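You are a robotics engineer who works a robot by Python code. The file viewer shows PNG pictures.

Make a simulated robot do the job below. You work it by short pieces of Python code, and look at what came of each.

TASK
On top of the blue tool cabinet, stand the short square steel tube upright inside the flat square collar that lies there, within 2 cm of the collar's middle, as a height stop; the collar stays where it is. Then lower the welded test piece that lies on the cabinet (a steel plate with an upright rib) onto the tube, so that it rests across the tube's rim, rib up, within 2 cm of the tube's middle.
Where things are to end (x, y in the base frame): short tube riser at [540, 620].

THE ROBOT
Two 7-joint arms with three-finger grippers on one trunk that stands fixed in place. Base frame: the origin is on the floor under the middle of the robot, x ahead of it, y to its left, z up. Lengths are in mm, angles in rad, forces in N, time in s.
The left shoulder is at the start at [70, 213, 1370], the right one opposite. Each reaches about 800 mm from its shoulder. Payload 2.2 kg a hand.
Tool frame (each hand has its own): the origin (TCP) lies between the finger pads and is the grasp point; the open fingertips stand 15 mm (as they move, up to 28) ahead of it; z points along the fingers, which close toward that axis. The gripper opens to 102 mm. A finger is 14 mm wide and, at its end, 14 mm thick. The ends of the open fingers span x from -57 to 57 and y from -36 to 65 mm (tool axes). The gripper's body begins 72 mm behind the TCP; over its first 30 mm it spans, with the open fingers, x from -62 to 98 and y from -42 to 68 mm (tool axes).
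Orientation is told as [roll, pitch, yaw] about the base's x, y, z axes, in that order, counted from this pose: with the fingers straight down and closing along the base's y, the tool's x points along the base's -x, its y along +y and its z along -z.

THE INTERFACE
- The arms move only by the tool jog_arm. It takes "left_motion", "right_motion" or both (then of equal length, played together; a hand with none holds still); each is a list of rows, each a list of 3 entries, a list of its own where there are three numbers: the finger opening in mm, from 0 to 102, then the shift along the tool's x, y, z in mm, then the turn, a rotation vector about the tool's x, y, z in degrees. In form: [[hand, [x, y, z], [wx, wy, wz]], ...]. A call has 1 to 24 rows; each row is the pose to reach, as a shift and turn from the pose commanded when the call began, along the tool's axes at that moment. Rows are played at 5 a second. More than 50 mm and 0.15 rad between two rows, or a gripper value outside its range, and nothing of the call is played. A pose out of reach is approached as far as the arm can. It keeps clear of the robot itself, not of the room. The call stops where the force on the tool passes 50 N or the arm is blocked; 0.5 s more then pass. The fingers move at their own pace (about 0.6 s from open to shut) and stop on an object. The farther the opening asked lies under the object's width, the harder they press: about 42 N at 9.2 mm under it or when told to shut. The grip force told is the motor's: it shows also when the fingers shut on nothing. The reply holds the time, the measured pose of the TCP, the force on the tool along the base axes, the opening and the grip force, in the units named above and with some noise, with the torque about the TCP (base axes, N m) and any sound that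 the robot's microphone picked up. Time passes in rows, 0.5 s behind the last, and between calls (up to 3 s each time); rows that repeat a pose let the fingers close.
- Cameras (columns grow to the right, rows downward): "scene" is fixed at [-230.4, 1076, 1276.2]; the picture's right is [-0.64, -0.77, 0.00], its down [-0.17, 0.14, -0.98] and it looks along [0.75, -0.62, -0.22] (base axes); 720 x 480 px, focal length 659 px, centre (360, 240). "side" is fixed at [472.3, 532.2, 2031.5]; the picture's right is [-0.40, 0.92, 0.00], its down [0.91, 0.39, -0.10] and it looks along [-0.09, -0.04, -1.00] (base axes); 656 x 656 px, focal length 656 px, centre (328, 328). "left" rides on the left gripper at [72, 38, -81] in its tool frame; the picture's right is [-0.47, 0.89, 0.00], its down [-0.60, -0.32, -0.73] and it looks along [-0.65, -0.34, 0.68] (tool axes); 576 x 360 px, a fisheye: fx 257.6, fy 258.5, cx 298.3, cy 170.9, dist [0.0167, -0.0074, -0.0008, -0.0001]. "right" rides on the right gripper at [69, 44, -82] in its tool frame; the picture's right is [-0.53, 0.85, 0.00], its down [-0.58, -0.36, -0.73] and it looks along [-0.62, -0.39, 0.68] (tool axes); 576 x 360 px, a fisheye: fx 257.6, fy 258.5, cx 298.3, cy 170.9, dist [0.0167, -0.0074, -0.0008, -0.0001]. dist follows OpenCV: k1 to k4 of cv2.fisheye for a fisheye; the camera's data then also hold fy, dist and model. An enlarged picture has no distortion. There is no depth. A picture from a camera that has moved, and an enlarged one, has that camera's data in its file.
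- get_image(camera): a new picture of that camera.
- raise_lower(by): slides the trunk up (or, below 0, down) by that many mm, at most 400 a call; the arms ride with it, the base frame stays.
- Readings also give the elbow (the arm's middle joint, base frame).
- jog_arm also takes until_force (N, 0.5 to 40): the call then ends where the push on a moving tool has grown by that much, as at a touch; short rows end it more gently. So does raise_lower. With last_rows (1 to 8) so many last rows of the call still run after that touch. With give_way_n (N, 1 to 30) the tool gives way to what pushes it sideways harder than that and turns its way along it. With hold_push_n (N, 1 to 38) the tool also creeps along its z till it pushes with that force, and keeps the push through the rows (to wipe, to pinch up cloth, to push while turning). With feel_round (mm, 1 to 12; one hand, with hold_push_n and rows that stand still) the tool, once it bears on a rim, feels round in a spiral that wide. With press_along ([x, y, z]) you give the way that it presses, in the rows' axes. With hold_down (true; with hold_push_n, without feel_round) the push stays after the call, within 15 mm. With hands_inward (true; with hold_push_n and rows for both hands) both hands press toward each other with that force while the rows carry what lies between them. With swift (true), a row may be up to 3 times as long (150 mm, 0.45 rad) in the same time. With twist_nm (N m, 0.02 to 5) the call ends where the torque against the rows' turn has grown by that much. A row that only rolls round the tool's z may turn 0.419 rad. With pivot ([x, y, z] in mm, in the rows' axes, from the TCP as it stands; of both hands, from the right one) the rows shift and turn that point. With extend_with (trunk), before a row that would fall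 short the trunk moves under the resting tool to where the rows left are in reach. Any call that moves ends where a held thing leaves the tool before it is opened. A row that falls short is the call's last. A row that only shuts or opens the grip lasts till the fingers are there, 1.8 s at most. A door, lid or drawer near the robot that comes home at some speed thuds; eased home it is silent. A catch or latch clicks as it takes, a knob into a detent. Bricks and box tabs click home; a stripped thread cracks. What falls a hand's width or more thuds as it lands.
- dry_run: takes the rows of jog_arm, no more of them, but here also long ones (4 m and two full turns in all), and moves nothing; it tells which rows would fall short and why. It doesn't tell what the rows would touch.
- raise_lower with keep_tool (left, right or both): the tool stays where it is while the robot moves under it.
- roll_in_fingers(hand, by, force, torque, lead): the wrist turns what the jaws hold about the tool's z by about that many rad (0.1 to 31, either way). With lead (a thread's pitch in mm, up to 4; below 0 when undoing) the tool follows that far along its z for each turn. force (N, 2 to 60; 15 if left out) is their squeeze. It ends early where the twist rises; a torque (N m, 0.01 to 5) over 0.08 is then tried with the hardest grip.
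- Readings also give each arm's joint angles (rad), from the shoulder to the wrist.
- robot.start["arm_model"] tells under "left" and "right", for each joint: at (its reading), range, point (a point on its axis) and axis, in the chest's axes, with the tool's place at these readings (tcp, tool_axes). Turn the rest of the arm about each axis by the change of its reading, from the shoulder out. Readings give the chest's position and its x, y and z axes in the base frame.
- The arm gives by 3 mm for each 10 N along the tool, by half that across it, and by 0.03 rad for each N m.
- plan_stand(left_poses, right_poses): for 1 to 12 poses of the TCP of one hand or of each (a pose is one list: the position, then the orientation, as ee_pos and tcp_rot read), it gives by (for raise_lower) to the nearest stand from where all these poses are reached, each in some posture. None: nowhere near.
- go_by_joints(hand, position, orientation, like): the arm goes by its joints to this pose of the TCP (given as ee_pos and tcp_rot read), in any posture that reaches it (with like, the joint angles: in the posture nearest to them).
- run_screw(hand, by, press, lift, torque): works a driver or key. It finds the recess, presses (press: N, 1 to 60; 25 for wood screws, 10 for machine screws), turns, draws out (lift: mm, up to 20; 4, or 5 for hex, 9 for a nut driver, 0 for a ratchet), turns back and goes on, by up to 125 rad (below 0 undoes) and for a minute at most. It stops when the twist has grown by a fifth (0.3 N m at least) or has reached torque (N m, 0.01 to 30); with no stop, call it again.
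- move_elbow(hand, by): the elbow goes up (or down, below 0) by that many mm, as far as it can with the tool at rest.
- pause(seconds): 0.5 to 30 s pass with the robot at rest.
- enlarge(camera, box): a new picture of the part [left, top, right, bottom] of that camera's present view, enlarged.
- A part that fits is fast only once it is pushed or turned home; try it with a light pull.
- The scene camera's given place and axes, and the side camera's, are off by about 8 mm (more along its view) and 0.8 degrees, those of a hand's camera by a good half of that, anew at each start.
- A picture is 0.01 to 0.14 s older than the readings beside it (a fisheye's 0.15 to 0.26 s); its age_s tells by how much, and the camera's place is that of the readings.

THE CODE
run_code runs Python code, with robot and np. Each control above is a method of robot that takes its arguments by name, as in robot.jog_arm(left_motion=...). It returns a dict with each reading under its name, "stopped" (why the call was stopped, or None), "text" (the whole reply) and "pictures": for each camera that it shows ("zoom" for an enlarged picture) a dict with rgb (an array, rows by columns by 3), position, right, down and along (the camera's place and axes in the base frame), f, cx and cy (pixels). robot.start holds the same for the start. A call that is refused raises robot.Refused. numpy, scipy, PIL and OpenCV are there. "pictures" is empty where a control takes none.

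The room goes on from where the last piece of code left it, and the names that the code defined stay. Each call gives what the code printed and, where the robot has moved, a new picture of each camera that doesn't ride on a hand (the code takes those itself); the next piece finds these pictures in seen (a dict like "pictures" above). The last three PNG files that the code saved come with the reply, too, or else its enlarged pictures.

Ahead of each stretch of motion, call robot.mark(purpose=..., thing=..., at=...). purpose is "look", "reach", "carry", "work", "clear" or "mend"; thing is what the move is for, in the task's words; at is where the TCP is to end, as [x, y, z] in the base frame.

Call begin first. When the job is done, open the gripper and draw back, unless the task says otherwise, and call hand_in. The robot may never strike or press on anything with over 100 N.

Request:
begin()

```text
The code runs in /workdir/runs/start0.
clock: 0.0
left_ee_pos: [330.6, 467.2, 1209.6]
left_tcp_rot: [0.0, 0.0, 0.0]
left_contact_force: [0.8, -0.2, 0.5]
left_wrist_torque: [-0.01, 0.01, 0.0]
left_width: 100.1
left_finger_force: 0.1
left_joint angles: [0.576, 1.847, -0.578, 1.976, 1.789, -1.494, 0.244]
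left_elbow: [56.2, 508.1, 1436.7]
right_ee_pos: [466.4, 74.8, 1257.4]
right_tcp_rot: [-0.001, 0.002, -0.001]
right_contact_force: [0.2, -0.1, -0.6]
right_wrist_torque: [0.01, 0.0, 0.02]
right_width: 99.6
right_finger_force: 0.0
right_joint angles: [1.759, -0.005, -1.482, 1.274, -1.414, 1.709, -1.841]
right_elbow: [365.9, -182.2, 1428.6]
trunk travel left (down, up): [-907.0, 33.0]
chest position: [-0.2, 0.4, 1369.6]
chest axes: [[1.0, -0.0002, 0.0], [0.0002, 1.0, 0.0], [0.0, 0.0, 1.0]]
at 0 s; pictures: scene, side
```

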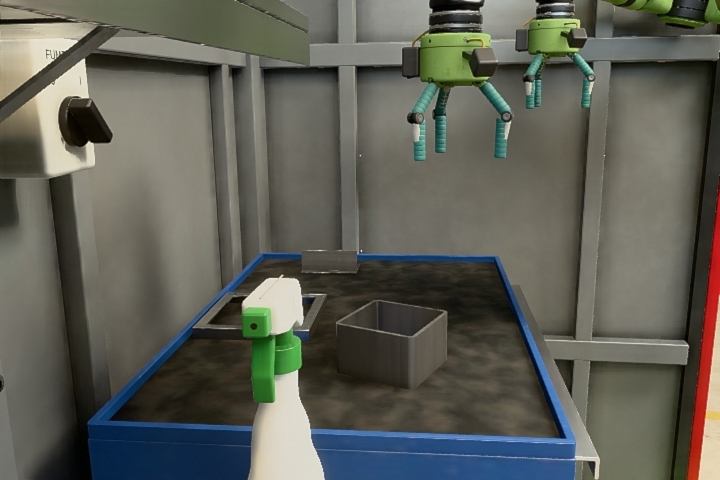

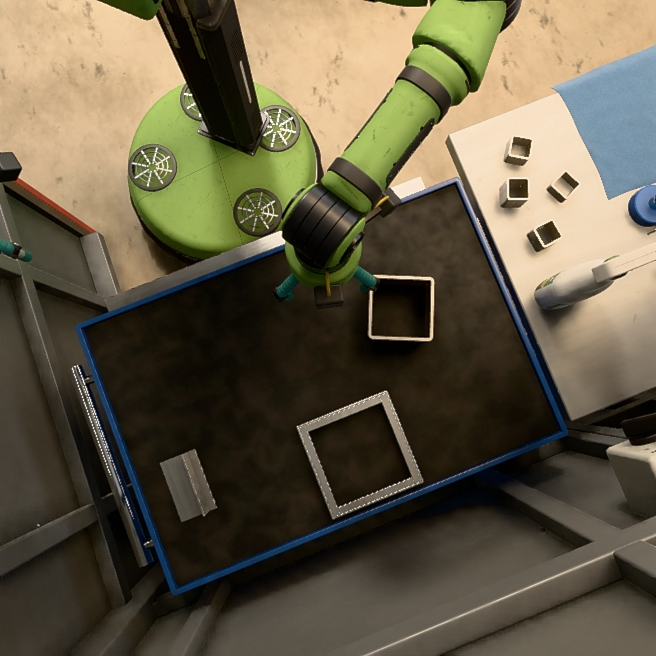

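```python
from PIL import Image
S=robot.start
print(S.keys())
for k,p in S['pictures'].items():
    print(k,{a:(np.round(b,4).tolist() if a!='rgb' and not isinstance(b,str) else None) for a,b in p.items()})
print(S['arm_model'])
Z={}
def zoom(cam,box,name):
    r=robot.enlarge(camera=cam,box=box)
    p=r['pictures']['zoom']; Z[name]=p
    Image.fromarray(p['rgb']).save(name+'.png')
    print(name,p['rgb'].shape,{a:(np.round(b,4).tolist() if a!='rgb' and not isinstance(b,str) else None) for a,b in p.items()})
    return p
zoom('side',[345,255,455,365],'s_tube')
zoom('side',[285,380,435,530],'s_collar')
zoom('side',[135,430,245,540],'s_piece')
```

```text
dict_keys(['stopped', 'text', 'clock', 'left_ee_pos', 'left_tcp_rot', 'left_contact_force', 'left_wrist_torque', 'left_width', 'left_finger_force', 'left_joint angles', 'left_elbow', 'right_ee_pos', 'right_tcp_rot', 'right_contact_force', 'right_wrist_torque', 'right_width', 'right_finger_force', 'right_joint angles', 'right_elbow', 'trunk travel left (down, up)', 'chest position', 'chest axes', 'pictures', 'arm_model'])
scene {'position': [-230.4, 1076.0, 1276.2], 'right': [-0.6375, -0.7704, 0.0], 'down': [-0.1693, 0.1401, -0.9755], 'along': [0.7516, -0.6219, -0.2198], 'f': 659.4, 'cx': 360.0, 'cy': 240.0, 'age_s': 0.03, 'rgb': None}
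right {'position': [398.0, 119.8, 1339.6], 'right': [0.5363, 0.844, 0.0007], 'down': [0.5762, -0.3667, 0.7304], 'along': [0.6167, -0.3914, -0.6829], 'f': 257.6, 'cx': 298.3, 'cy': 170.9, 'fy': 258.5, 'dist': [0.0167, -0.0074, -0.0008, -0.0001], 'model': None, 'age_s': 0.183, 'rgb': None}
left {'position': [257.4, 505.9, 1292.0], 'right': [0.467, 0.8843, 0.0], 'down': [0.6034, -0.3187, 0.731], 'along': [0.6464, -0.3413, -0.6823], 'f': 257.6, 'cx': 298.3, 'cy': 170.9, 'fy': 258.5, 'dist': [0.0167, -0.0074, -0.0008, -0.0001], 'model': None, 'age_s': 0.244, 'rgb': None}
side {'position': [472.3, 532.2, 2031.5], 'right': [-0.3964, 0.9181, 0.0], 'down': [0.9136, 0.3945, -0.0984], 'along': [-0.0903, -0.039, -0.9951], 'f': 655.6, 'cx': 328.0, 'cy': 328.0, 'age_s': 0.042, 'rgb': None}
{'left': {'at': [0.57509, 1.84621, -0.57823, 1.97571, 1.78844, -1.49383, 0.24504], 'range': [[-1.15192, 2.96706], [-0.40143, 2.56563], [-2.56563, 2.56563], [0.03491, 2.51327], [-2.86234, 2.86234], [-2.00713, 2.00713], [-3.00197, 3.00197]], 'point': [[70.0, 146.2, 0.0], [70.0, 213.3, 0.0], [56.6, 300.4, 20.6], [53.8, 507.8, 69.2], [147.3, 513.3, 68.6], [330.3, 467.4, 54.0], [330.3, 467.4, -1.0]], 'axis': [[0.0, -1.0, 0.0], [0.8391, 0.0, 0.544], [0.1479, -0.9623, -0.2282], [-0.0203, 0.2277, -0.9735], [-0.9671, 0.2425, 0.0769], [-0.2432, -0.97, -0.0001], [-0.0001, 0.0, 1.0]], 'slides': [False, False, False, False, False, False, False], 'tcp': [330.4, 467.4, -159.5], 'tool_axes': [[-1.0, 0.0006, -0.0001], [0.0006, 1.0, 0.0], [0.0001, 0.0, -1.0]]}, 'right': {'at': [1.75964, -0.00593, -1.48109, 1.27392, -1.41459, 1.70885, -1.8408], 'range': [[-1.15192, 2.96706], [-0.40143, 2.56563], [-2.56563, 2.56563], [0.03491, 2.51327], [-2.86234, 2.86234], [-2.00713, 2.00713], [-3.00197, 3.00197]], 'point': [[70.0, -146.2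, 0.0], [70.0, -213.3, 0.0], [158.9, -212.7, 17.0], [365.6, -182.9, 59.1], [416.4, -106.1, 75.8], [466.8, 74.5, 102.0], [466.8, 74.6, 47.0]], 'axis': [[0.0, -1.0, 0.0], [0.1878, 0.0, -0.9822], [0.9822, 0.0059, 0.1878], [-0.1865, -0.0895, 0.9784], [0.2657, 0.9541, 0.138], [-0.9633, 0.2683, 0.0], [0.0001, 0.0003, -1.0]], 'slides': [False, False, False, False, False, False, False], 'tcp': [466.8, 74.6, -111.5], 'tool_axes': [[-1.0, 0.0016, -0.0001], [0.0016, 1.0, 0.0003], [0.0001, 0.0003, -1.0]]}}
s_tube (656, 656, 3) {'position': [472.3, 532.2, 2031.5], 'right': [-0.3964, 0.9181, 0.0], 'down': [0.9136, 0.3945, -0.0984], 'along': [-0.0903, -0.039, -0.9951], 'f': 3909.5, 'cx': -101.4, 'cy': 435.3, 'age_s': 0.042, 'rgb': None}
s_collar (656, 656, 3) {'position': [472.3, 532.2, 2031.5], 'right': [-0.3964, 0.9181, 0.0], 'down': [0.9136, 0.3945, -0.0984], 'along': [-0.0903, -0.039, -0.9951], 'f': 2867.0, 'cx': 188.1, 'cy': -227.4, 'age_s': 0.042, 'rgb': None}
s_piece (656, 656, 3) {'position': [472.3, 532.2, 2031.5], 'right': [-0.3964, 0.9181, 0.0], 'down': [0.9136, 0.3945, -0.0984], 'along': [-0.0903, -0.039, -0.9951], 'f': 3909.5, 'cx': 1151.0, 'cy': -608.3, 'age_s': 0.042, 'rgb': None}
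at 0 s; pictures: s_tube.png, s_collar.png, s_piece.png
```

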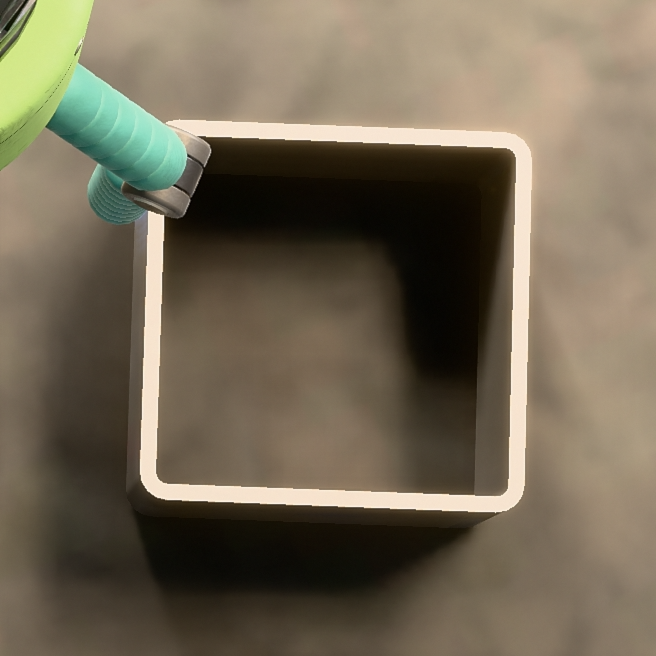

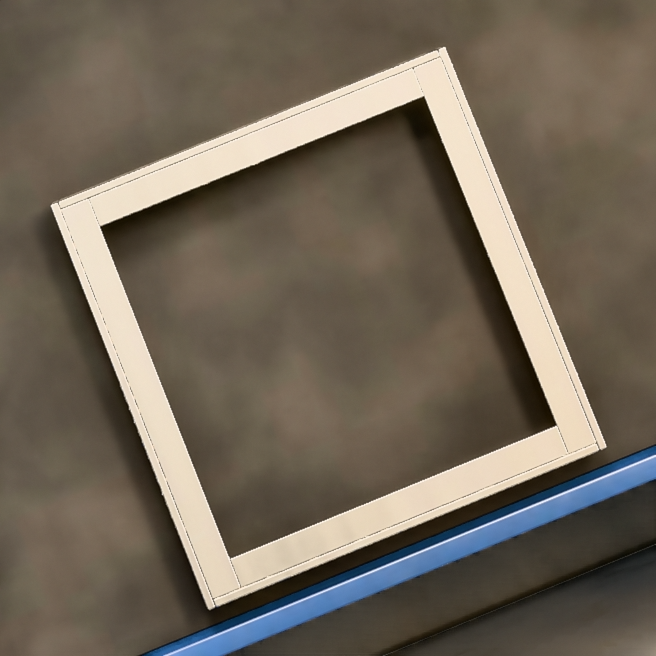

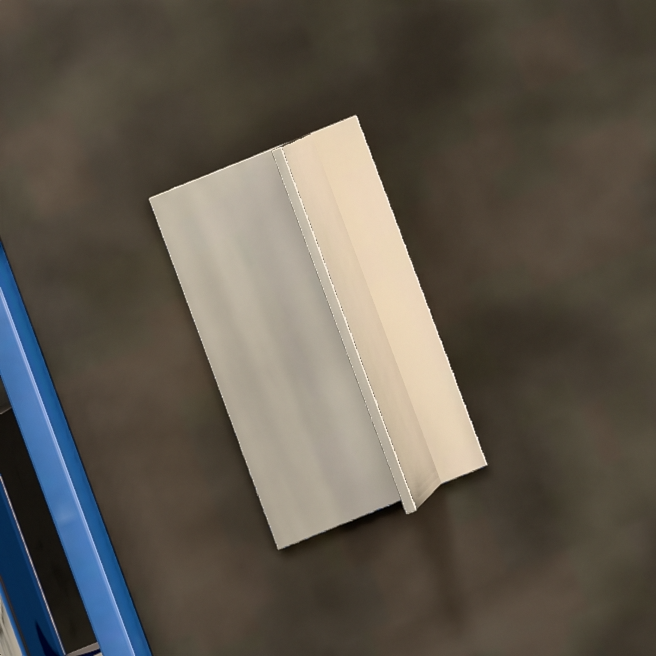

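```python
zoom('scene',[320,285,470,395],'c_tube')
zoom('scene',[180,270,340,360],'c_collar')
zoom('scene',[270,230,390,300],'c_piece')
```

```text
c_tube (480, 720, 3) {'position': [-230.4, 1076.0, 1276.2], 'right': [-0.6375, -0.7704, 0.0], 'down': [-0.1693, 0.1401, -0.9755], 'along': [0.7516, -0.6219, -0.2198], 'f': 2877.4, 'cx': 207.3, 'cy': -196.4, 'age_s': 0.03, 'rgb': None}
c_collar (480, 720, 3) {'position': [-230.4, 1076.0, 1276.2], 'right': [-0.6375, -0.7704, 0.0], 'down': [-0.1693, 0.1401, -0.9755], 'along': [0.7516, -0.6219, -0.2198], 'f': 2967.3, 'cx': 810.0, 'cy': -97.5, 'age_s': 0.03, 'rgb': None}
c_piece (480, 720, 3) {'position': [-230.4, 1076.0, 1276.2], 'right': [-0.6375, -0.7704, 0.0], 'down': [-0.1693, 0.1401, -0.9755], 'along': [0.7516, -0.6219, -0.2198], 'f': 3956.4, 'cx': 540.0, 'cy': 90.0, 'age_s': 0.03, 'rgb': None}
at 0 s; pictures: c_tube.png, c_collar.png, c_piece.png
```

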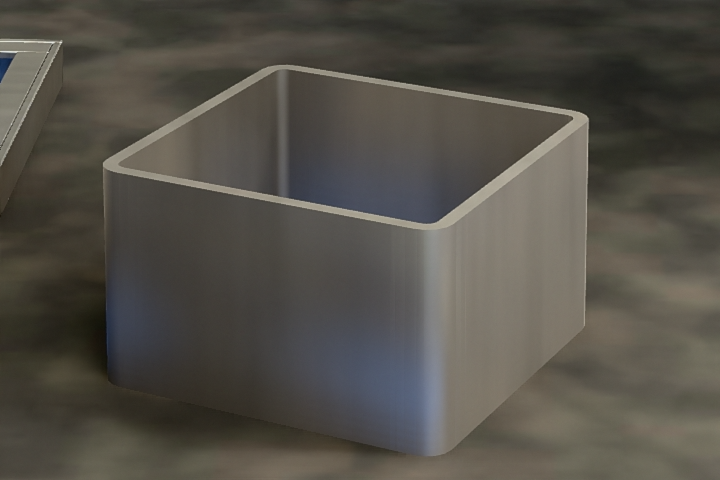

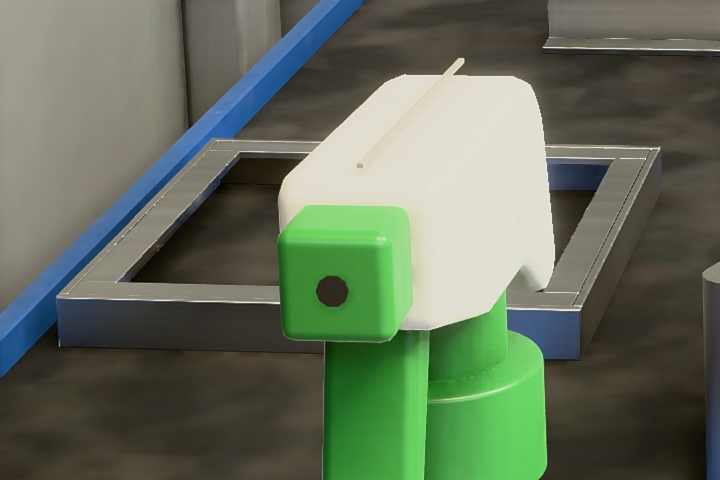

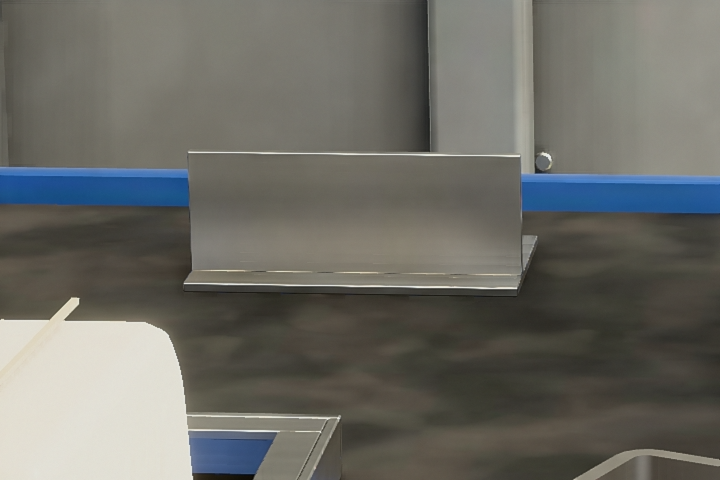

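```python
for k in ['left','right']:
    Image.fromarray(S['pictures'][k]['rgb']).resize((1152,720),Image.LANCZOS).save(k+'.png')
```

```text
at 0 s; pictures: left.png, right.png
```

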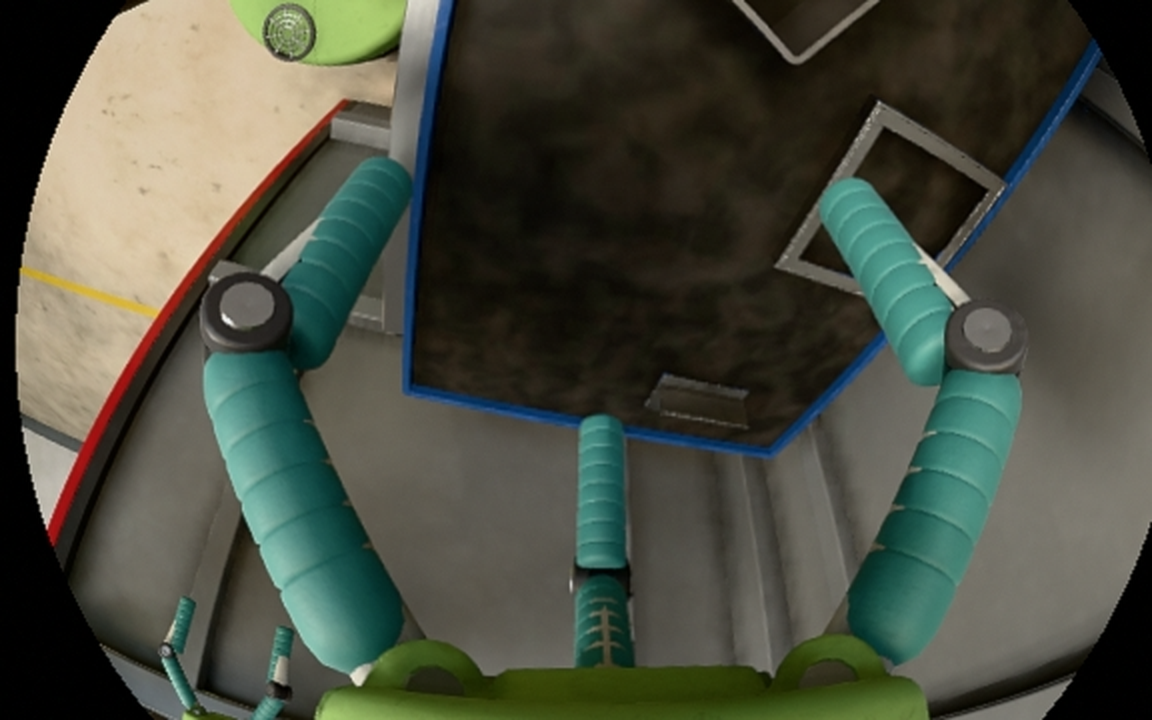

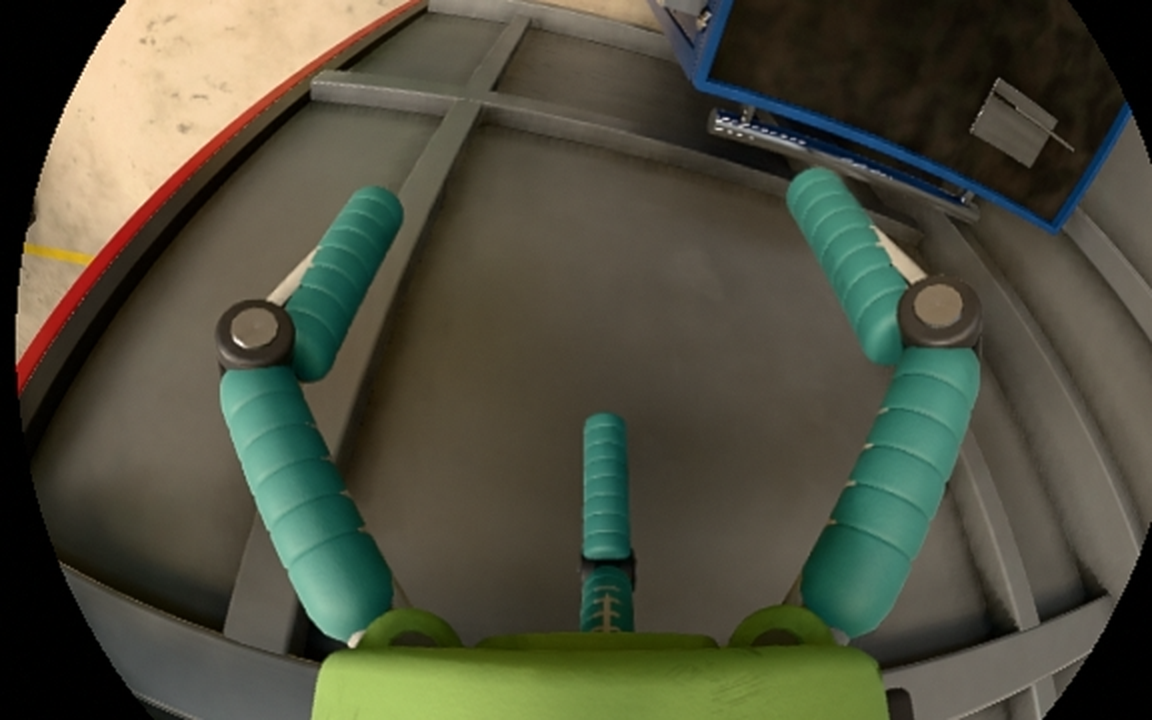

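```python
import cv2
from scipy.spatial.transform import Rotation as Rot
from scipy.optimize import least_squares
np.set_printoptions(precision=2,suppress=True)
def camR(p): return np.array([p['right'],p['down'],p['along']],float)
def ray(p,uv):
    if p.get('dist') is not None and 'fy' in p and np.any(p['dist']):
        K=np.array([[p['f'],0,p['cx']],[0,p['fy'],p['cy']],[0,0,1]])
        x=cv2.fisheye.undistortPoints(np.array([[uv]],float),K,np.array(p['dist'],float))[0,0]
    else: x=np.array([(uv[0]-p['cx'])/p['f'],(uv[1]-p['cy'])/p['f']])
    d=camR(p).T@np.array([x[0],x[1],1]); return np.array(p['position'],float),d/np.linalg.norm(d)
def tri(obs):
    A=np.zeros((3,3));b=np.zeros(3);rs=[ray(p,uv) for p,uv in obs]
    for o,d in rs:
        M=np.eye(3)-np.outer(d,d);A+=M;b+=M@o
    X=np.linalg.solve(A,b)
    return X,[np.linalg.norm(np.cross(X-o,d)) for o,d in rs]
def onz(p,uv,z):
    o,d=ray(p,uv);return o+d*(z-o[2])/d[2]
OBS={
'cA':[('s_collar',(444,47)),('c_collar',(582,309))],
'cB':[('s_collar',(606,447)),('c_collar',(57,298))],
'cC':[('s_collar',(211,610)),('c_collar',(213,139))],
'cD':[('s_collar',(51,204)),('c_collar',(661,148))],
'tTR':[('s_tube',(532.5,133)),('c_tube',(437,233))],
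'tBR':[('s_tube',(524,513)),('c_tube',(97,167))],
'tBL':[('s_tube',(139,498)),('c_tube',(281,63))],
'tTL':[('s_tube',(151,119)),('c_tube',(595,114))],
'pNR':[('s_piece',(357,115)),('c_piece',(517,289))],
'pNL':[('s_piece',(487,464)),('c_piece',(183,285))],
'pFR':[('s_piece',(149,199)),('c_piece',(537,236))],
'rR':[('s_piece',(282,147)),('c_piece',(520,156))],
'rL':[('s_piece',(416,510)),('c_piece',(188,153))],
}
P={}
for k,o in OBS.items():
    X,e=tri([(Z[n],uv) for n,uv in o]);P[k]=X;print(k,X,np.array(e))
for a,b in [('cA','cB'),('cB','cC'),('cC','cD'),('cD','cA'),('tTR','tBR'),('tBR','tBL'),('tBL','tTL'),('tTL','tTR'),('pNR','pNL'),('pNR','pFR'),('rR','rL')]:
    d=P[b]-P[a];print(a,b,round(np.linalg.norm(d),1),round(np.degrees(np.arctan2(d[1],d[0])),1))
print(np.mean([P[k] for k in ['cA','cB','cC','cD']],0),np.mean([P[k] for k in ['tTR','tBR','tBL','tTL']],0))
zoom('left',[370,30,520,170],'l_collar')
zoom('left',[310,175,390,225],'l_piece')
zoom('right',[470,25,550,95],'r_piece')
```

```text
cA [431.11 615.6  975.98] [1.72 1.72]
cB [540.72 725.22 974.13] [2.01 2.01]
cC [649.79 616.06 974.8 ] [2.75 2.75]
cD [540.25 506.03 975.78] [1.95 1.95]
tTR [ 241.67  613.27 1020.89] [0.2 0.2]
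tBR [ 333.85  648.31 1020.19] [1.58 1.58]
tBL [ 369.46  554.74 1020.29] [2.09 2.09]
tTL [ 277.5   519.73 1021.39] [0.79 0.79]
pNR [638.35 369.45 963.99] [2.72 2.72]
pNL [708.78 439.39 962.68] [2.61 2.61]
pFR [680.59 327.23 964.33] [2.95 2.95]
rR [ 647.74  360.54 1001.01] [2.7 2.7]
rL [718.27 430.37 999.71] [2.77 2.77]
cA cB 155.0 45.0
cB cC 154.3 -45.0
cC cD 155.3 -134.9
cD cA 154.7 134.9
tTR tBR 98.6 20.8
tBR tBL 100.1 -69.2
tBL tTL 98.4 -159.2
tTL tTR 100.2 111.0
pNR pNL 99.3 44.8
pNR pFR 59.7 -45.0
rR rL 99.3 44.7
[540.47 615.73 975.17] [ 305.62  584.01 1020.69]
l_collar (576, 576, 3) {'position': [257.4, 505.9, 1292.0], 'right': [0.467, 0.8843, 0.0], 'down': [0.6034, -0.3187, 0.731], 'along': [0.6464, -0.3413, -0.6823], 'f': 543.3, 'cx': -155.3, 'cy': 520.3, 'age_s': 0.244, 'rgb': None}
l_piece (576, 576, 3) {'position': [257.4, 505.9, 1292.0], 'right': [0.467, 0.8843, 0.0], 'down': [0.6034, -0.3187, 0.731], 'along': [0.6464, -0.3413, -0.6823], 'f': 1739.2, 'cx': -79.4, 'cy': 81.3, 'age_s': 0.244, 'rgb': None}
r_piece (576, 576, 3) {'position': [398.0, 119.8, 1339.6], 'right': [0.5363, 0.844, 0.0007], 'down': [0.5762, -0.3667, 0.7304], 'along': [0.6167, -0.3914, -0.6829], 'f': 322.1, 'cx': -114.9, 'cy': 690.6, 'age_s': 0.183, 'rgb': None}
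at 0 s; pictures: l_collar.png, l_piece.png, r_piece.png
```

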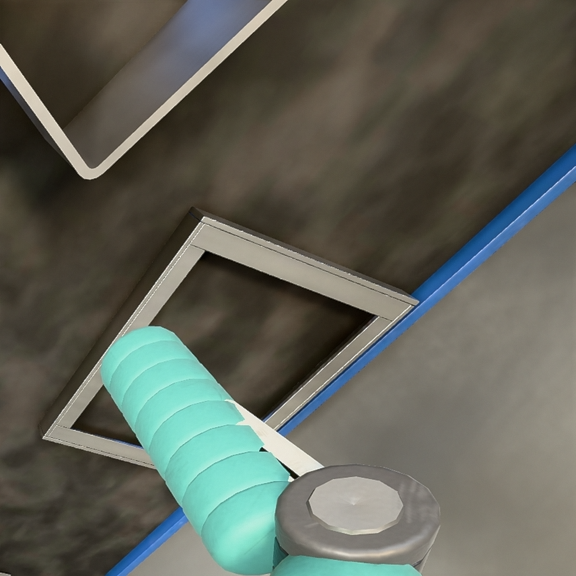

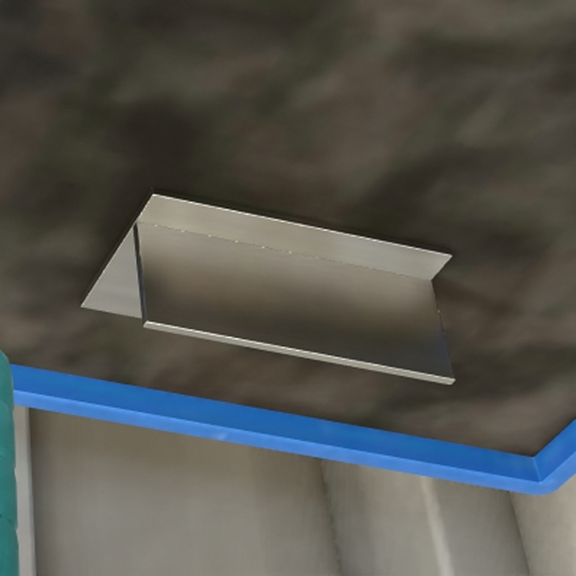

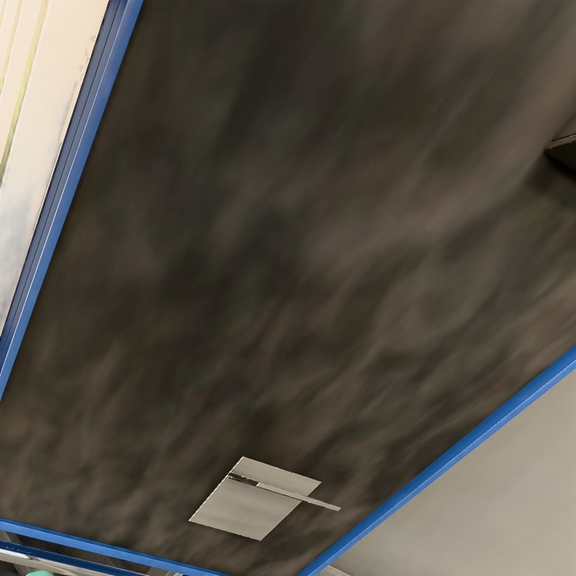

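```python
zoom('scene',[380,0,620,170],'c_hands')
zoom('scene',[540,0,720,120],'c_elbow')
zoom('side',[0,100,260,360],'s_wall')
```

```text
c_hands (480, 720, 3) {'position': [-230.4, 1076.0, 1276.2], 'right': [-0.6375, -0.7704, 0.0], 'down': [-0.1693, 0.1401, -0.9755], 'along': [0.7516, -0.6219, -0.2198], 'f': 1861.8, 'cx': -35.3, 'cy': 677.6, 'age_s': 0.03, 'rgb': None}
c_elbow (480, 720, 3) {'position': [-230.4, 1076.0, 1276.2], 'right': [-0.6375, -0.7704, 0.0], 'down': [-0.1693, 0.1401, -0.9755], 'along': [0.7516, -0.6219, -0.2198], 'f': 2637.6, 'cx': -720.0, 'cy': 960.0, 'age_s': 0.03, 'rgb': None}
s_wall (656, 656, 3) {'position': [472.3, 532.2, 2031.5], 'right': [-0.3964, 0.9181, 0.0], 'down': [0.9136, 0.3945, -0.0984], 'along': [-0.0903, -0.039, -0.9951], 'f': 1654.0, 'cx': 827.6, 'cy': 575.3, 'age_s': 0.042, 'rgb': None}
at 0 s; pictures: c_hands.png, c_elbow.png, s_wall.png
```

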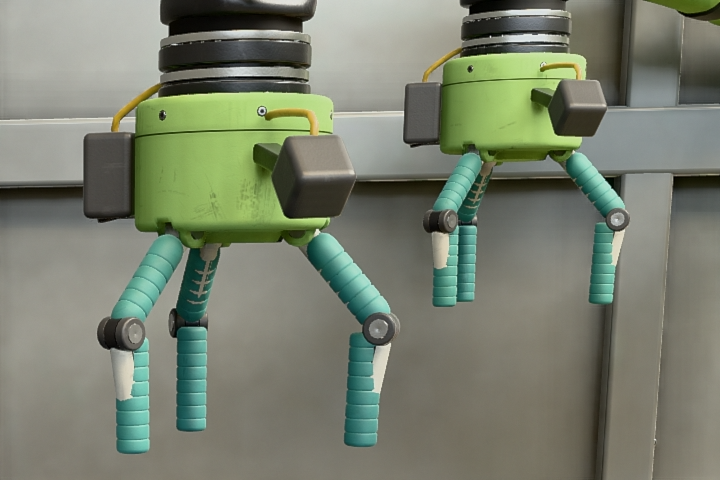

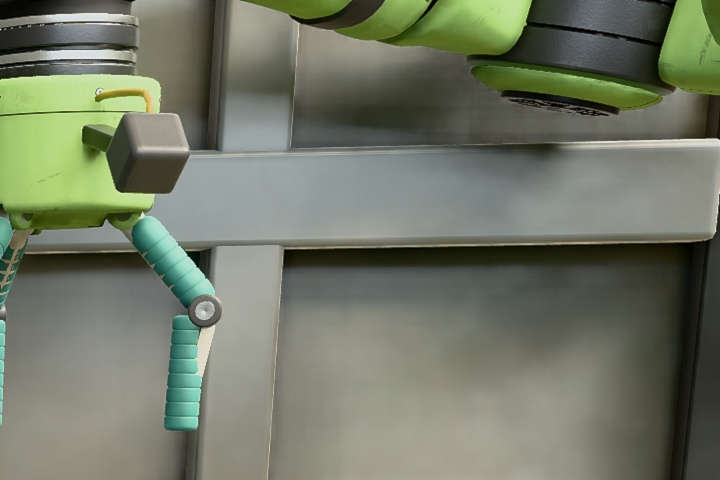

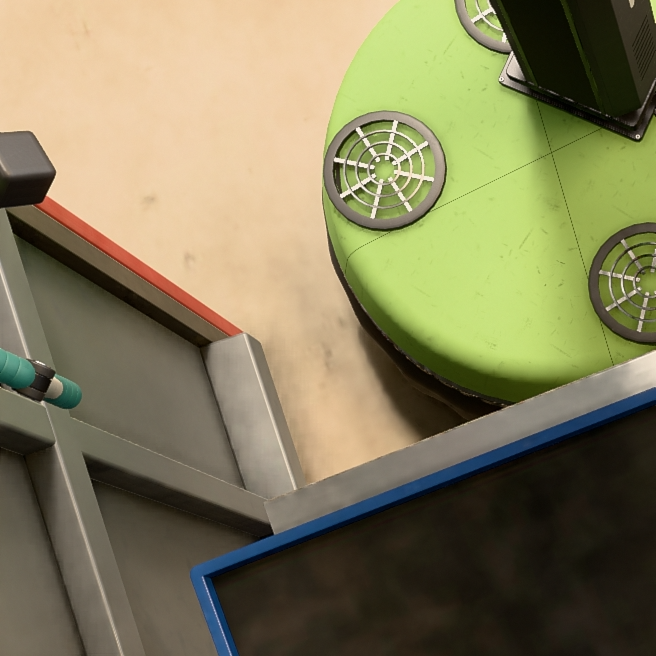

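```python
zoom('scene',[540,300,720,420],'c_rail')
zoom('right',[140,0,280,90],'r_rail')
zoom('right',[0,240,220,360],'r_rail2')
```

```text
c_rail (480, 720, 3) {'position': [-230.4, 1076.0, 1276.2], 'right': [-0.6375, -0.7704, 0.0], 'down': [-0.1693, 0.1401, -0.9755], 'along': [0.7516, -0.6219, -0.2198], 'f': 2637.6, 'cx': -720.0, 'cy': -240.0, 'age_s': 0.03, 'rgb': None}
r_rail (576, 576, 3) {'position': [398.0, 119.8, 1339.6], 'right': [0.5363, 0.844, 0.0007], 'down': [0.5762, -0.3667, 0.7304], 'along': [0.6167, -0.3914, -0.6829], 'f': 742.1, 'cx': 630.5, 'cy': 747.3, 'age_s': 0.183, 'rgb': None}
r_rail2 (576, 576, 3) {'position': [398.0, 119.8, 1339.6], 'right': [0.5363, 0.844, 0.0007], 'down': [0.5762, -0.3667, 0.7304], 'along': [0.6167, -0.3914, -0.6829], 'f': 309.3, 'cx': 663.1, 'cy': -87.4, 'age_s': 0.183, 'rgb': None}
at 0 s; pictures: c_rail.png, r_rail.png, r_rail2.png
```

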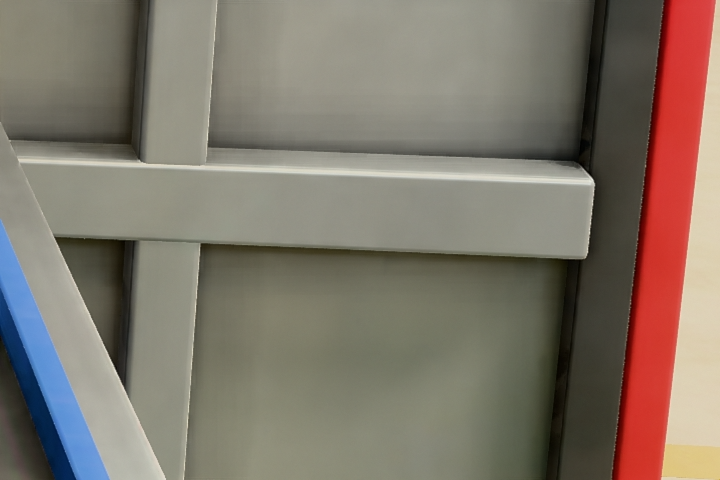

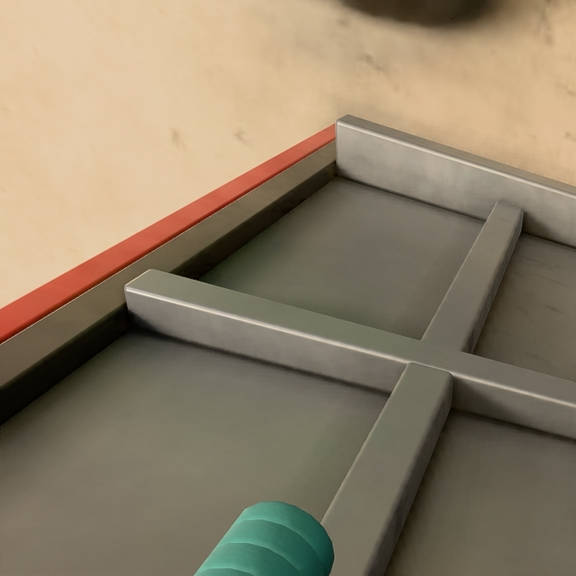

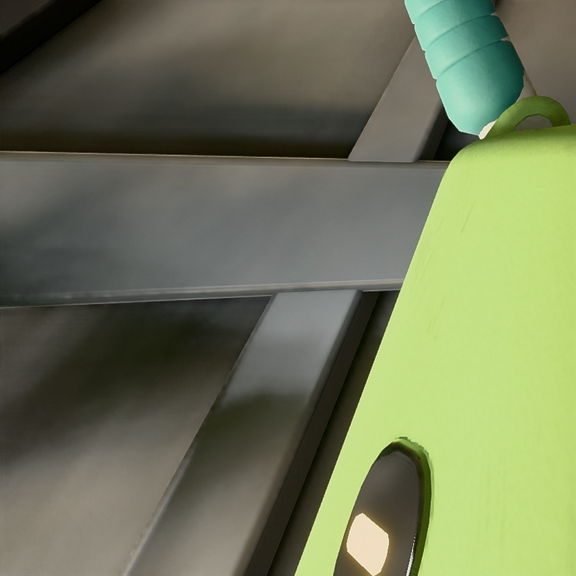

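```python
n45=np.array([.7071,-.7071,0])
for o in [[('c_rail',(594,180)),('r_rail',(125,286))],[('c_rail',(206,164)),('r_rail',(412,362))],[('c_elbow',(283,247)),('r_rail2',(348,159))],[('c_elbow',(290,150)),('r_rail2',(274,294))]]:
    X,e=tri([(Z[n],uv) for n,uv in o]);print(X,np.array(e),X@n45)
print('elbow',np.array(S['right_elbow'])@n45)
OBS['cA'].append(('l_collar',(202,215)))
OBS['cB'].append(('l_collar',(419,303)))
OBS['cD'].append(('l_collar',(42,438)))
OBS['tBL'].append(('l_collar',(88,186)))
OBS['pNR']+= [('l_piece',(153,194)),('r_piece',(243,457))]
OBS['pNL']+= [('l_piece',(452,256)),('r_piece',(321,481))]
OBS['pFR']+= [('l_piece',(80,306)),('r_piece',(188,520))]
OBS['pFL']=[('s_piece',(278,549)),('r_piece',(261,541))]
OBS['rR']+=[('l_piece',(146,321))]
OBS['rL']+=[('l_piece',(455,379))]
CAM={n:{'s':'side','c':'scene','l':'left','r':'right'}[n[0]] for n in Z}
cams=['side','scene','left','right']
def corr(p,c):
    R=camR(p);q=dict(p)
    R2=Rot.from_rotvec(c[3:]).as_matrix()@R
    q['right'],q['down'],q['along']=R2; q['position']=np.array(p['position'])+R.T@c[:3]; return q
def proj(p,X):
    v=camR(p)@(np.array(X,float)-np.array(p['position']))
    if p.get('dist') is not None and 'fy' in p and np.any(p['dist']):
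        r=np.hypot(v[0],v[1]);th=np.arctan2(r,v[2]);k=p['dist']
        td=th*(1+k[0]*th**2+k[1]*th**4+k[2]*th**6+k[3]*th**8)
        return np.array([p['cx']+p['f']*td*v[0]/r,p['cy']+p['fy']*td*v[1]/r])
    return np.array([p['cx']+p['f']*v[0]/v[2],p['cy']+p['f']*v[1]/v[2]])
def camof(n): return {'s':'side','c':'scene','l':'left','r':'right'}[n[0]]
def BA(OBS,extra=None):
    keys=list(OBS)
    x0=np.concatenate([np.zeros(24)]+[tri([(Z[n],uv) for n,uv in OBS[k]])[0] for k in keys])
    def unpack(x): return {c:x[6*i:6*i+6] for i,c in enumerate(cams)},{k:x[24+3*i:27+3*i] for i,k in enumerate(keys)}
    def res(x):
        C,Q=unpack(x);r=[]
        for k in keys:
            for n,uv in OBS[k]:
                r+=list((proj(corr(Z[n],C[camof(n)]),Q[k])-uv)/1.5)
        for c in cams:
            s=1 if c in('side','scene') else .55
            r+=list(C[c][:3]/(np.array([5,5,8])*s))+list(C[c][3:]/(0.008*s))
        if extra: r+=list(extra(C,Q))
        return np.array(r)
    o=least_squares(res,x0,x_scale='jac');print('cost',o.cost,len(o.fun)-len(x0))
    return unpack(o.x)
def ex(C,Q):
    r=[]
    for g in (['cA','cB','cC','cD'],['tTR','tBR','tBL','tTL'],['pNR','pNL','pFR','pFL'],['rR','rL']):
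        z=np.array([Q[k][2] for k in g]);r+=list((z-z.mean())/.3)
    return r
C,Q=BA(OBS,ex)
for c in C: print(c,C[c][:3],np.degrees(C[c][3:]))
for k in Q: print(k,Q[k])
for g in (['cA','cB','cC','cD'],['tTR','tBR','tBL','tTL'],['pNR','pNL','pFL','pFR']):
    print(np.mean([Q[k] for k in g],0),[(round(np.linalg.norm(Q[a]-Q[b]),1),round(np.degrees(np.arctan2(*(Q[b]-Q[a])[1::-1])),1)) for a,b in zip(g,g[1:]+g[:1])])
```

```text
[ 334.85 -264.69  758.9 ] [10.41 10.41] 423.9329912270691
[ 476.49 -130.58  761.45] [10.11 10.11] 429.2580857325553
[ 488.21 -152.02 1327.3 ] [6.24 6.24] 452.7081000535066
[ 501.83 -181.6  1377.32] [3.42 3.42] 483.256893896934
elbow 387.56150999999994
cost 15.142619636815475 52
side [ 1.06 -1.73 -0.19] [ 0.44 -0.12 -0.1 ]
scene [-2.71 -1.52 -4.94] [ 0.16  0.42 -0.58]
left [-1.49  0.21  4.78] [0.07 0.13 0.21]
right [ 0.74 -0.14 -2.14] [-0.05 -0.01 -0.06]
cA [436.79 622.4  974.66]
cB [547.06 732.76 974.57]
cC [656.39 623.41 974.63]
cD [546.31 512.89 974.58]
tTR [ 246.55  619.43 1019.18]
tBR [ 339.07  654.7  1019.19]
tBL [ 374.71  561.2  1019.09]
tTL [ 282.34  525.83 1019.19]
pNR [645.03 376.07 961.84]
pNL [715.55 446.44 961.75]
pFR [687.35 333.79 961.83]
rR [654.08 366.92 998.91]
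rL [724.79 437.2  998.77]
pFL [757.79 404.05 961.86]
[546.64 622.87 974.61] [(np.float64(156.0), np.float64(45.0)), (np.float64(154.6), np.float64(-45.0)), (np.float64(156.0), np.float64(-134.9)), (np.float64(154.9), np.float64(135.0))]
[ 310.67  590.29 1019.16] [(np.float64(99.0), np.float64(20.9)), (np.float64(100.1), np.float64(-69.1)), (np.float64(98.9), np.float64(-159.0)), (np.float64(100.2), np.float64(110.9))]
[701.43 390.09 961.82] [(np.float64(99.6), np.float64(44.9)), (np.float64(59.8), np.float64(-45.1)), (np.float64(99.5), np.float64(-135.1)), (np.float64(59.8), np.float64(135.0))]
at 0 s; pictures: none, as the robot has not moved
```

```python
def cz(n): return corr(Z[n],C[camof(n)])
for o in [[('c_rail',(594,180)),('r_rail',(125,286))],[('c_rail',(206,164)),('r_rail',(412,362))],[('c_elbow',(283,247)),('r_rail2',(348,159))],[('c_elbow',(290,150)),('r_rail2',(274,294))],[('s_wall',(247,335)),('r_rail',(336,122))],[('s_wall',(54,445)),('r_rail',(450,373)),('c_rail',(142,162))]]:
    X,e=tri([(cz(n),uv) for n,uv in o]);print(X,np.array(e),X@n45)
R0=np.diag([-1.,1,-1])
def rpy2R(r): return Rot.from_euler('xyz',r).as_matrix()@R0
def R2rpy(R): return Rot.from_matrix(R@R0.T).as_euler('xyz')
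def ori(yaw,tilt): # fingers lean toward the yaw direction by tilt
    return rpy2R([0,-np.radians(tilt),np.radians(yaw)])
print(ori(45,20))
def row(p0,Rc,p,R,w): return [float(w),(Rc.T@(np.array(p)-p0)).tolist(),np.degrees(Rot.from_matrix(Rc.T@R).as_rotvec()).tolist()]
p0=np.array(S['left_ee_pos']);Rc=rpy2R(S['left_tcp_rot'])
def test(p,yaw,tilt,R=None):
    R=ori(yaw,tilt) if R is None else R
    r=robot.dry_run(left_motion=[row(p0,Rc,p,R,60)])
    s=robot.plan_stand(left_poses=[list(map(float,p))+R2rpy(R).tolist()])
    print(p,yaw,tilt,'|',r['text'][:300].replace('\n',' '),'|',s['text'][:100])
for t in (0,10,20,30):
    test([327,545,1012],21,t);test([576,587,1012],45,t);test([508,655,1012],45,t)
test([508,587,1012],-45,0)
for t in (20,30,35,40):
    test([700,390,995],45,t)
```

```text
[ 339.31 -262.9   750.14] [2.28 2.28] 425.8271640275083
[ 482.68 -129.05  751.61] [3.06 3.06] 432.5588199040057
[ 484.36 -135.21 1324.69] [1.06 1.06] 438.09875310570357
[ 486.33 -139.77 1370.71] [0.38 0.38] 442.71461609815
[ 320.73 -260.44  147.87] [0.73 0.73] 410.9432746993729
[ 506.29 -109.17  750.6 ] [1.21 0.2  1.39] 435.1861406084931
[[-0.66 -0.71  0.24]
 [-0.66  0.71  0.24]
 [-0.34 -0.   -0.94]]
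[327, 545, 1012] 21 0 | every row is in reach | by: 0.0
[576, 587, 1012] 45 0 | left hand would fall short: row 1 (row 1: the arm is stretched; short by 68.0 mm and 0.157 rad; no clear posture reaches the last pose from here; with extend_with the robot looks for a place from which the rows are in reach) | by: None
[508, 655, 1012] 45 0 | left hand would fall short: row 1 (row 1: the arm is stretched; short by 60.0 mm and 0.14 rad; no clear posture reaches the last pose from here; with extend_with the robot looks for a place from which the rows are in reach) | by: None
[327, 545, 1012] 21 10 | every row is in reach | by: 0.0
[576, 587, 1012] 45 10 | left hand would fall short: row 1 (row 1: the arm is stretched; short by 31.0 mm and 0.07 rad; no clear posture reaches the last pose from here; it does with the tool turned by [0.367, -0.367, 0.0] rad about the base axes; with extend_with the robot looks for a place from which the rows are in reach | by: None
[508, 655, 1012] 45 10 | left hand would fall short: row 1 (row 1: the arm is stretched; short by 24.0 mm and 0.052 rad; no clear posture reaches the last pose from here; it does with the tool turned by [0.367, -0.367, 0.0] rad about the base axes; with extend_with the robot looks for a place from which the rows are in reac | by: None
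[327, 545, 1012] 21 20 | every row is in reach | by: 0.0
[576, 587, 1012] 45 20 | every row is in reach | by: None
[508, 655, 1012] 45 20 | every row is in reach | by: -100.0
[327, 545, 1012] 21 30 | every row is in reach | by: 0.0
[576, 587, 1012] 45 30 | every row is in reach | by: -100.0
[508, 655, 1012] 45 30 | every row is in reach | by: -100.0
[508, 587, 1012] -45 0 | left hand would fall short: row 1 (row 1: the arm is stretched; short by 11.0 mm and 0.035 rad; the last pose is in reach with the trunk moved by -50.0 mm; with extend_with the robot looks for a place from which the rows are in reach) | by: None
[700, 390, 995] 45 20 | left hand would fall short: row 1 (row 1: the arm is stretched; short by 42.0 mm and 0.087 rad; no clear posture reaches the last pose from here; with extend_with the robot looks for a place from which the rows are in reach) | by: None
[700, 390, 995] 45 30 | left hand would fall short: row 1 (row 1: the arm is stretched; short by 14.0 mm and 0.035 rad; the last pose is in reach with the trunk moved by -50.0 mm; with extend_with the robot looks for a place from which the rows are in reach) | by: None
[700, 390, 995] 45 35 | left hand would fall short: row 1 (row 1: the arm is stretched; short by 4.0 mm and 0.0 rad; the last pose is in reach with the trunk moved by -50.0 mm; with extend_with the robot looks for a place from which the rows are in reach) | by: -200.0
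[700, 390, 995] 45 40 | every row is in reach | by: -200.0
at 0 s; pictures: scene, side
```

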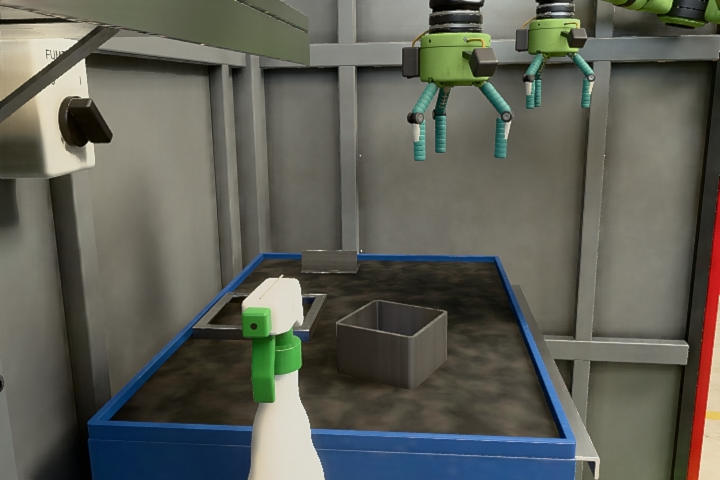

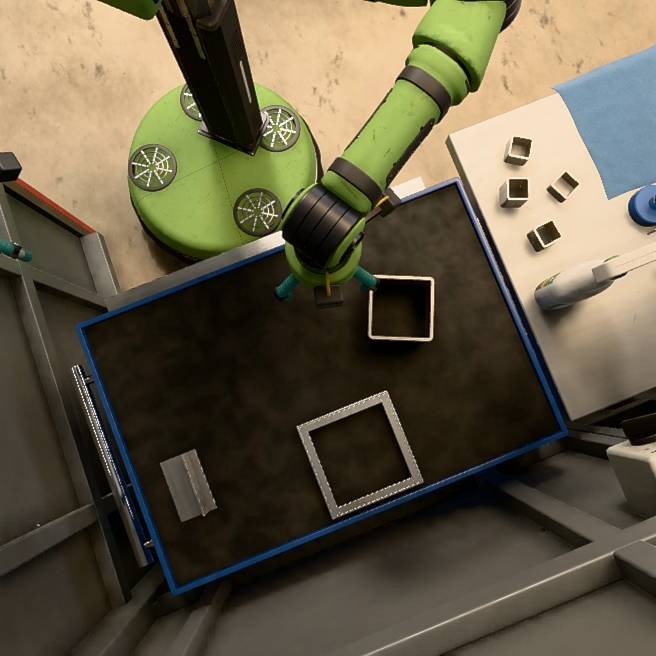

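```python
from scipy.spatial.transform import Slerp
from scipy.interpolate import PchipInterpolator, BSpline
CMD={'p':np.array(S['left_ee_pos']),'R':rpy2R(S['left_tcp_rot']),'w':100.}
def show(r):
    for k in ['stopped','clock','left_ee_pos','left_tcp_rot','left_contact_force','left_wrist_torque','left_width','left_finger_force','left_joint angles','left_elbow','right_ee_pos','right_elbow','right_contact_force','chest position']:
        print(k,r.get(k))
    for l in r['text'].split('\n'):
        if not l.startswith(('left_','right_','clock','chest','trunk')): print('>>',l)
def path(ctrl,R1,w1,n,rs=(0,1),ws=(0,1),ease=True):
    pts=np.array([CMD['p']]+[np.array(c,float) for c in ctrl]);m=len(pts);k=min(2,m-1)
    t=np.r_[[0]*k,np.linspace(0,1,m-k+1),[1]*k];u=np.linspace(0,1,600);cur=BSpline(t,pts,k)(u)
    L=np.r_[0,np.cumsum(np.linalg.norm(np.diff(cur,axis=0),axis=1))]
    sl=Slerp([0,1],Rot.from_matrix([CMD['R'],R1]));out=[]
    for i in range(1,n+1):
        a=i/n;s=(0.75*(1-np.cos(np.pi*a))/2+0.25*a) if ease else a
        p=np.array([np.interp(s*L[-1],L,cur[:,j]) for j in range(3)])
        f=lambda ab:float(np.clip((s-ab[0])/(ab[1]-ab[0]),0,1))
        out.append((p,sl(f(rs)).as_matrix(),CMD['w']+(w1-CMD['w'])*f(ws)))
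    return out
def rows(ps): return [row(CMD['p'],CMD['R'],p,R,w) for p,R,w in ps]
LAST={}
def go(ps,**kw):
    rw=rows(ps);d=robot.dry_run(left_motion=rw)
    if 'every row is in reach' not in d['text']: raise RuntimeError(d['text'])
    r=robot.jog_arm(left_motion=rw,**kw)
    if r['stopped']: CMD.update(p=np.array(r['left_ee_pos']),R=rpy2R(r['left_tcp_rot']),w=ps[-1][2])
    else: CMD.update(p=ps[-1][0],R=ps[-1][1],w=ps[-1][2])
    LAST['r']=r;show(r);return r
def shot(cam,name,sc=2):
    r=robot.get_image(camera=cam);p=r['pictures'][cam];Z[name]=p
    im=Image.fromarray(p['rgb']);im.resize((im.width*sc,im.height*sc),Image.LANCZOS).save(name+'.png');return p
def zoom(cam,box,name):
    p=robot.enlarge(camera=cam,box=[int(b) for b in box])['pictures']['zoom'];Z[name]=p
    Image.fromarray(p['rgb']).save(name+'.png');return p
Rg=ori(20.9,22)
G=np.array([293.6,635.1,1002])-9*Rg[:,2]-4*Rg[:,1]
pre=G-100*Rg[:,2]
robot.mark(purpose='reach',thing='short square steel tube',at=G.round().tolist())
r=go(path([pre-60*Rg[:,2],pre],Rg,34,9))
shot('left','l1');
```

```text
stopped None
clock 2.4
left_ee_pos [256.1, 616.4, 1103.7]
left_tcp_rot [0.001, -0.382, 0.363]
left_contact_force [0.4, 0.0, 0.2]
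left_wrist_torque [-0.03, 0.02, 0.0]
left_width 31.1
left_finger_force 0.1
left_joint angles [0.85, 2.11, -1.494, 1.838, 1.792, -0.571, 0.042]
left_elbow [-25.6, 488.2, 1459.6]
right_ee_pos [466.3, 74.5, 1257.5]
right_elbow [365.9, -182.2, 1428.6]
right_contact_force [0.3, -0.2, -0.4]
chest position [-0.3, 0.2, 1369.6]
>> left joints allow a turn about the tool's z of: [2.967, -3.665]
at 2 s; pictures: scene, side, l1.png
```

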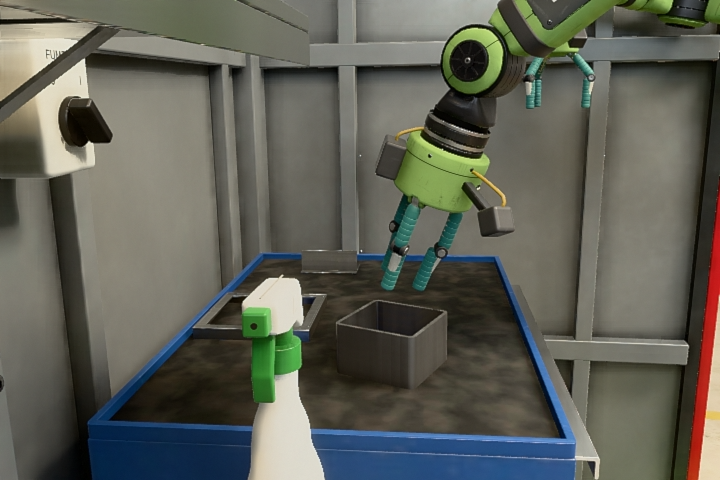

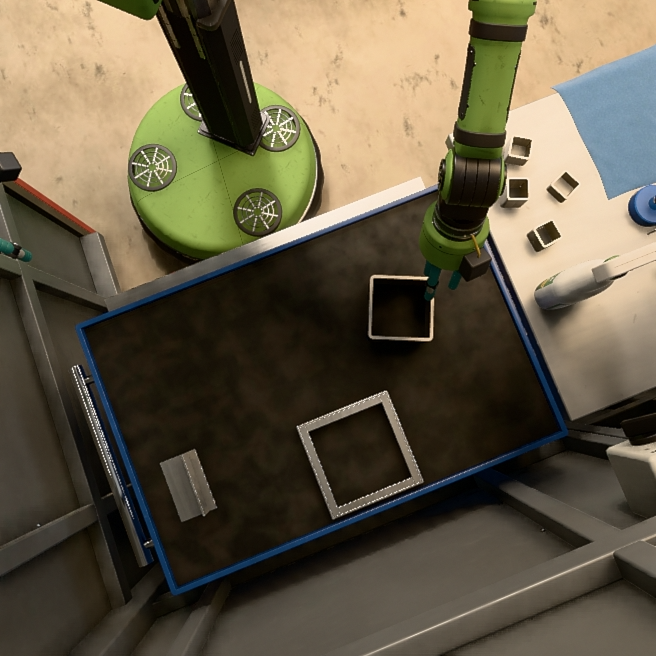

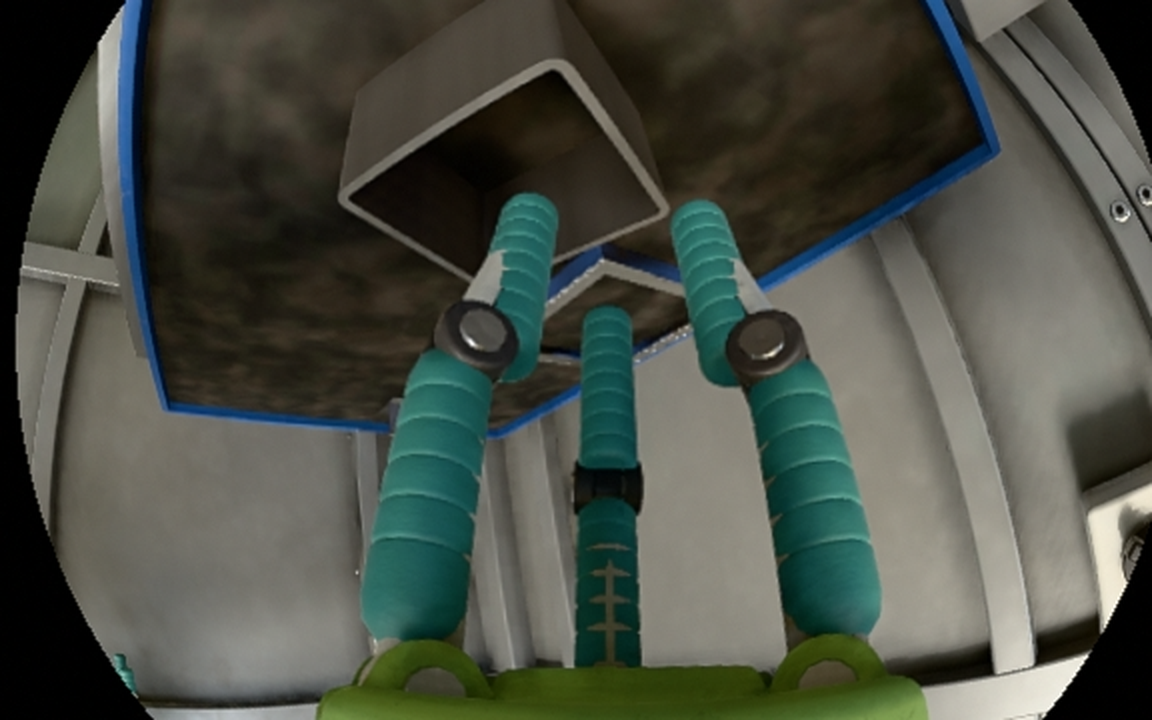

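```python
zoom('left',[160,0,350,180],'l1_tube')
zoom('scene',[340,220,490,320],'c1_f')
zoom('side',[390,230,500,340],'s1_f')
```

```text
at 2 s; pictures: l1_tube.png, c1_f.png, s1_f.png
```

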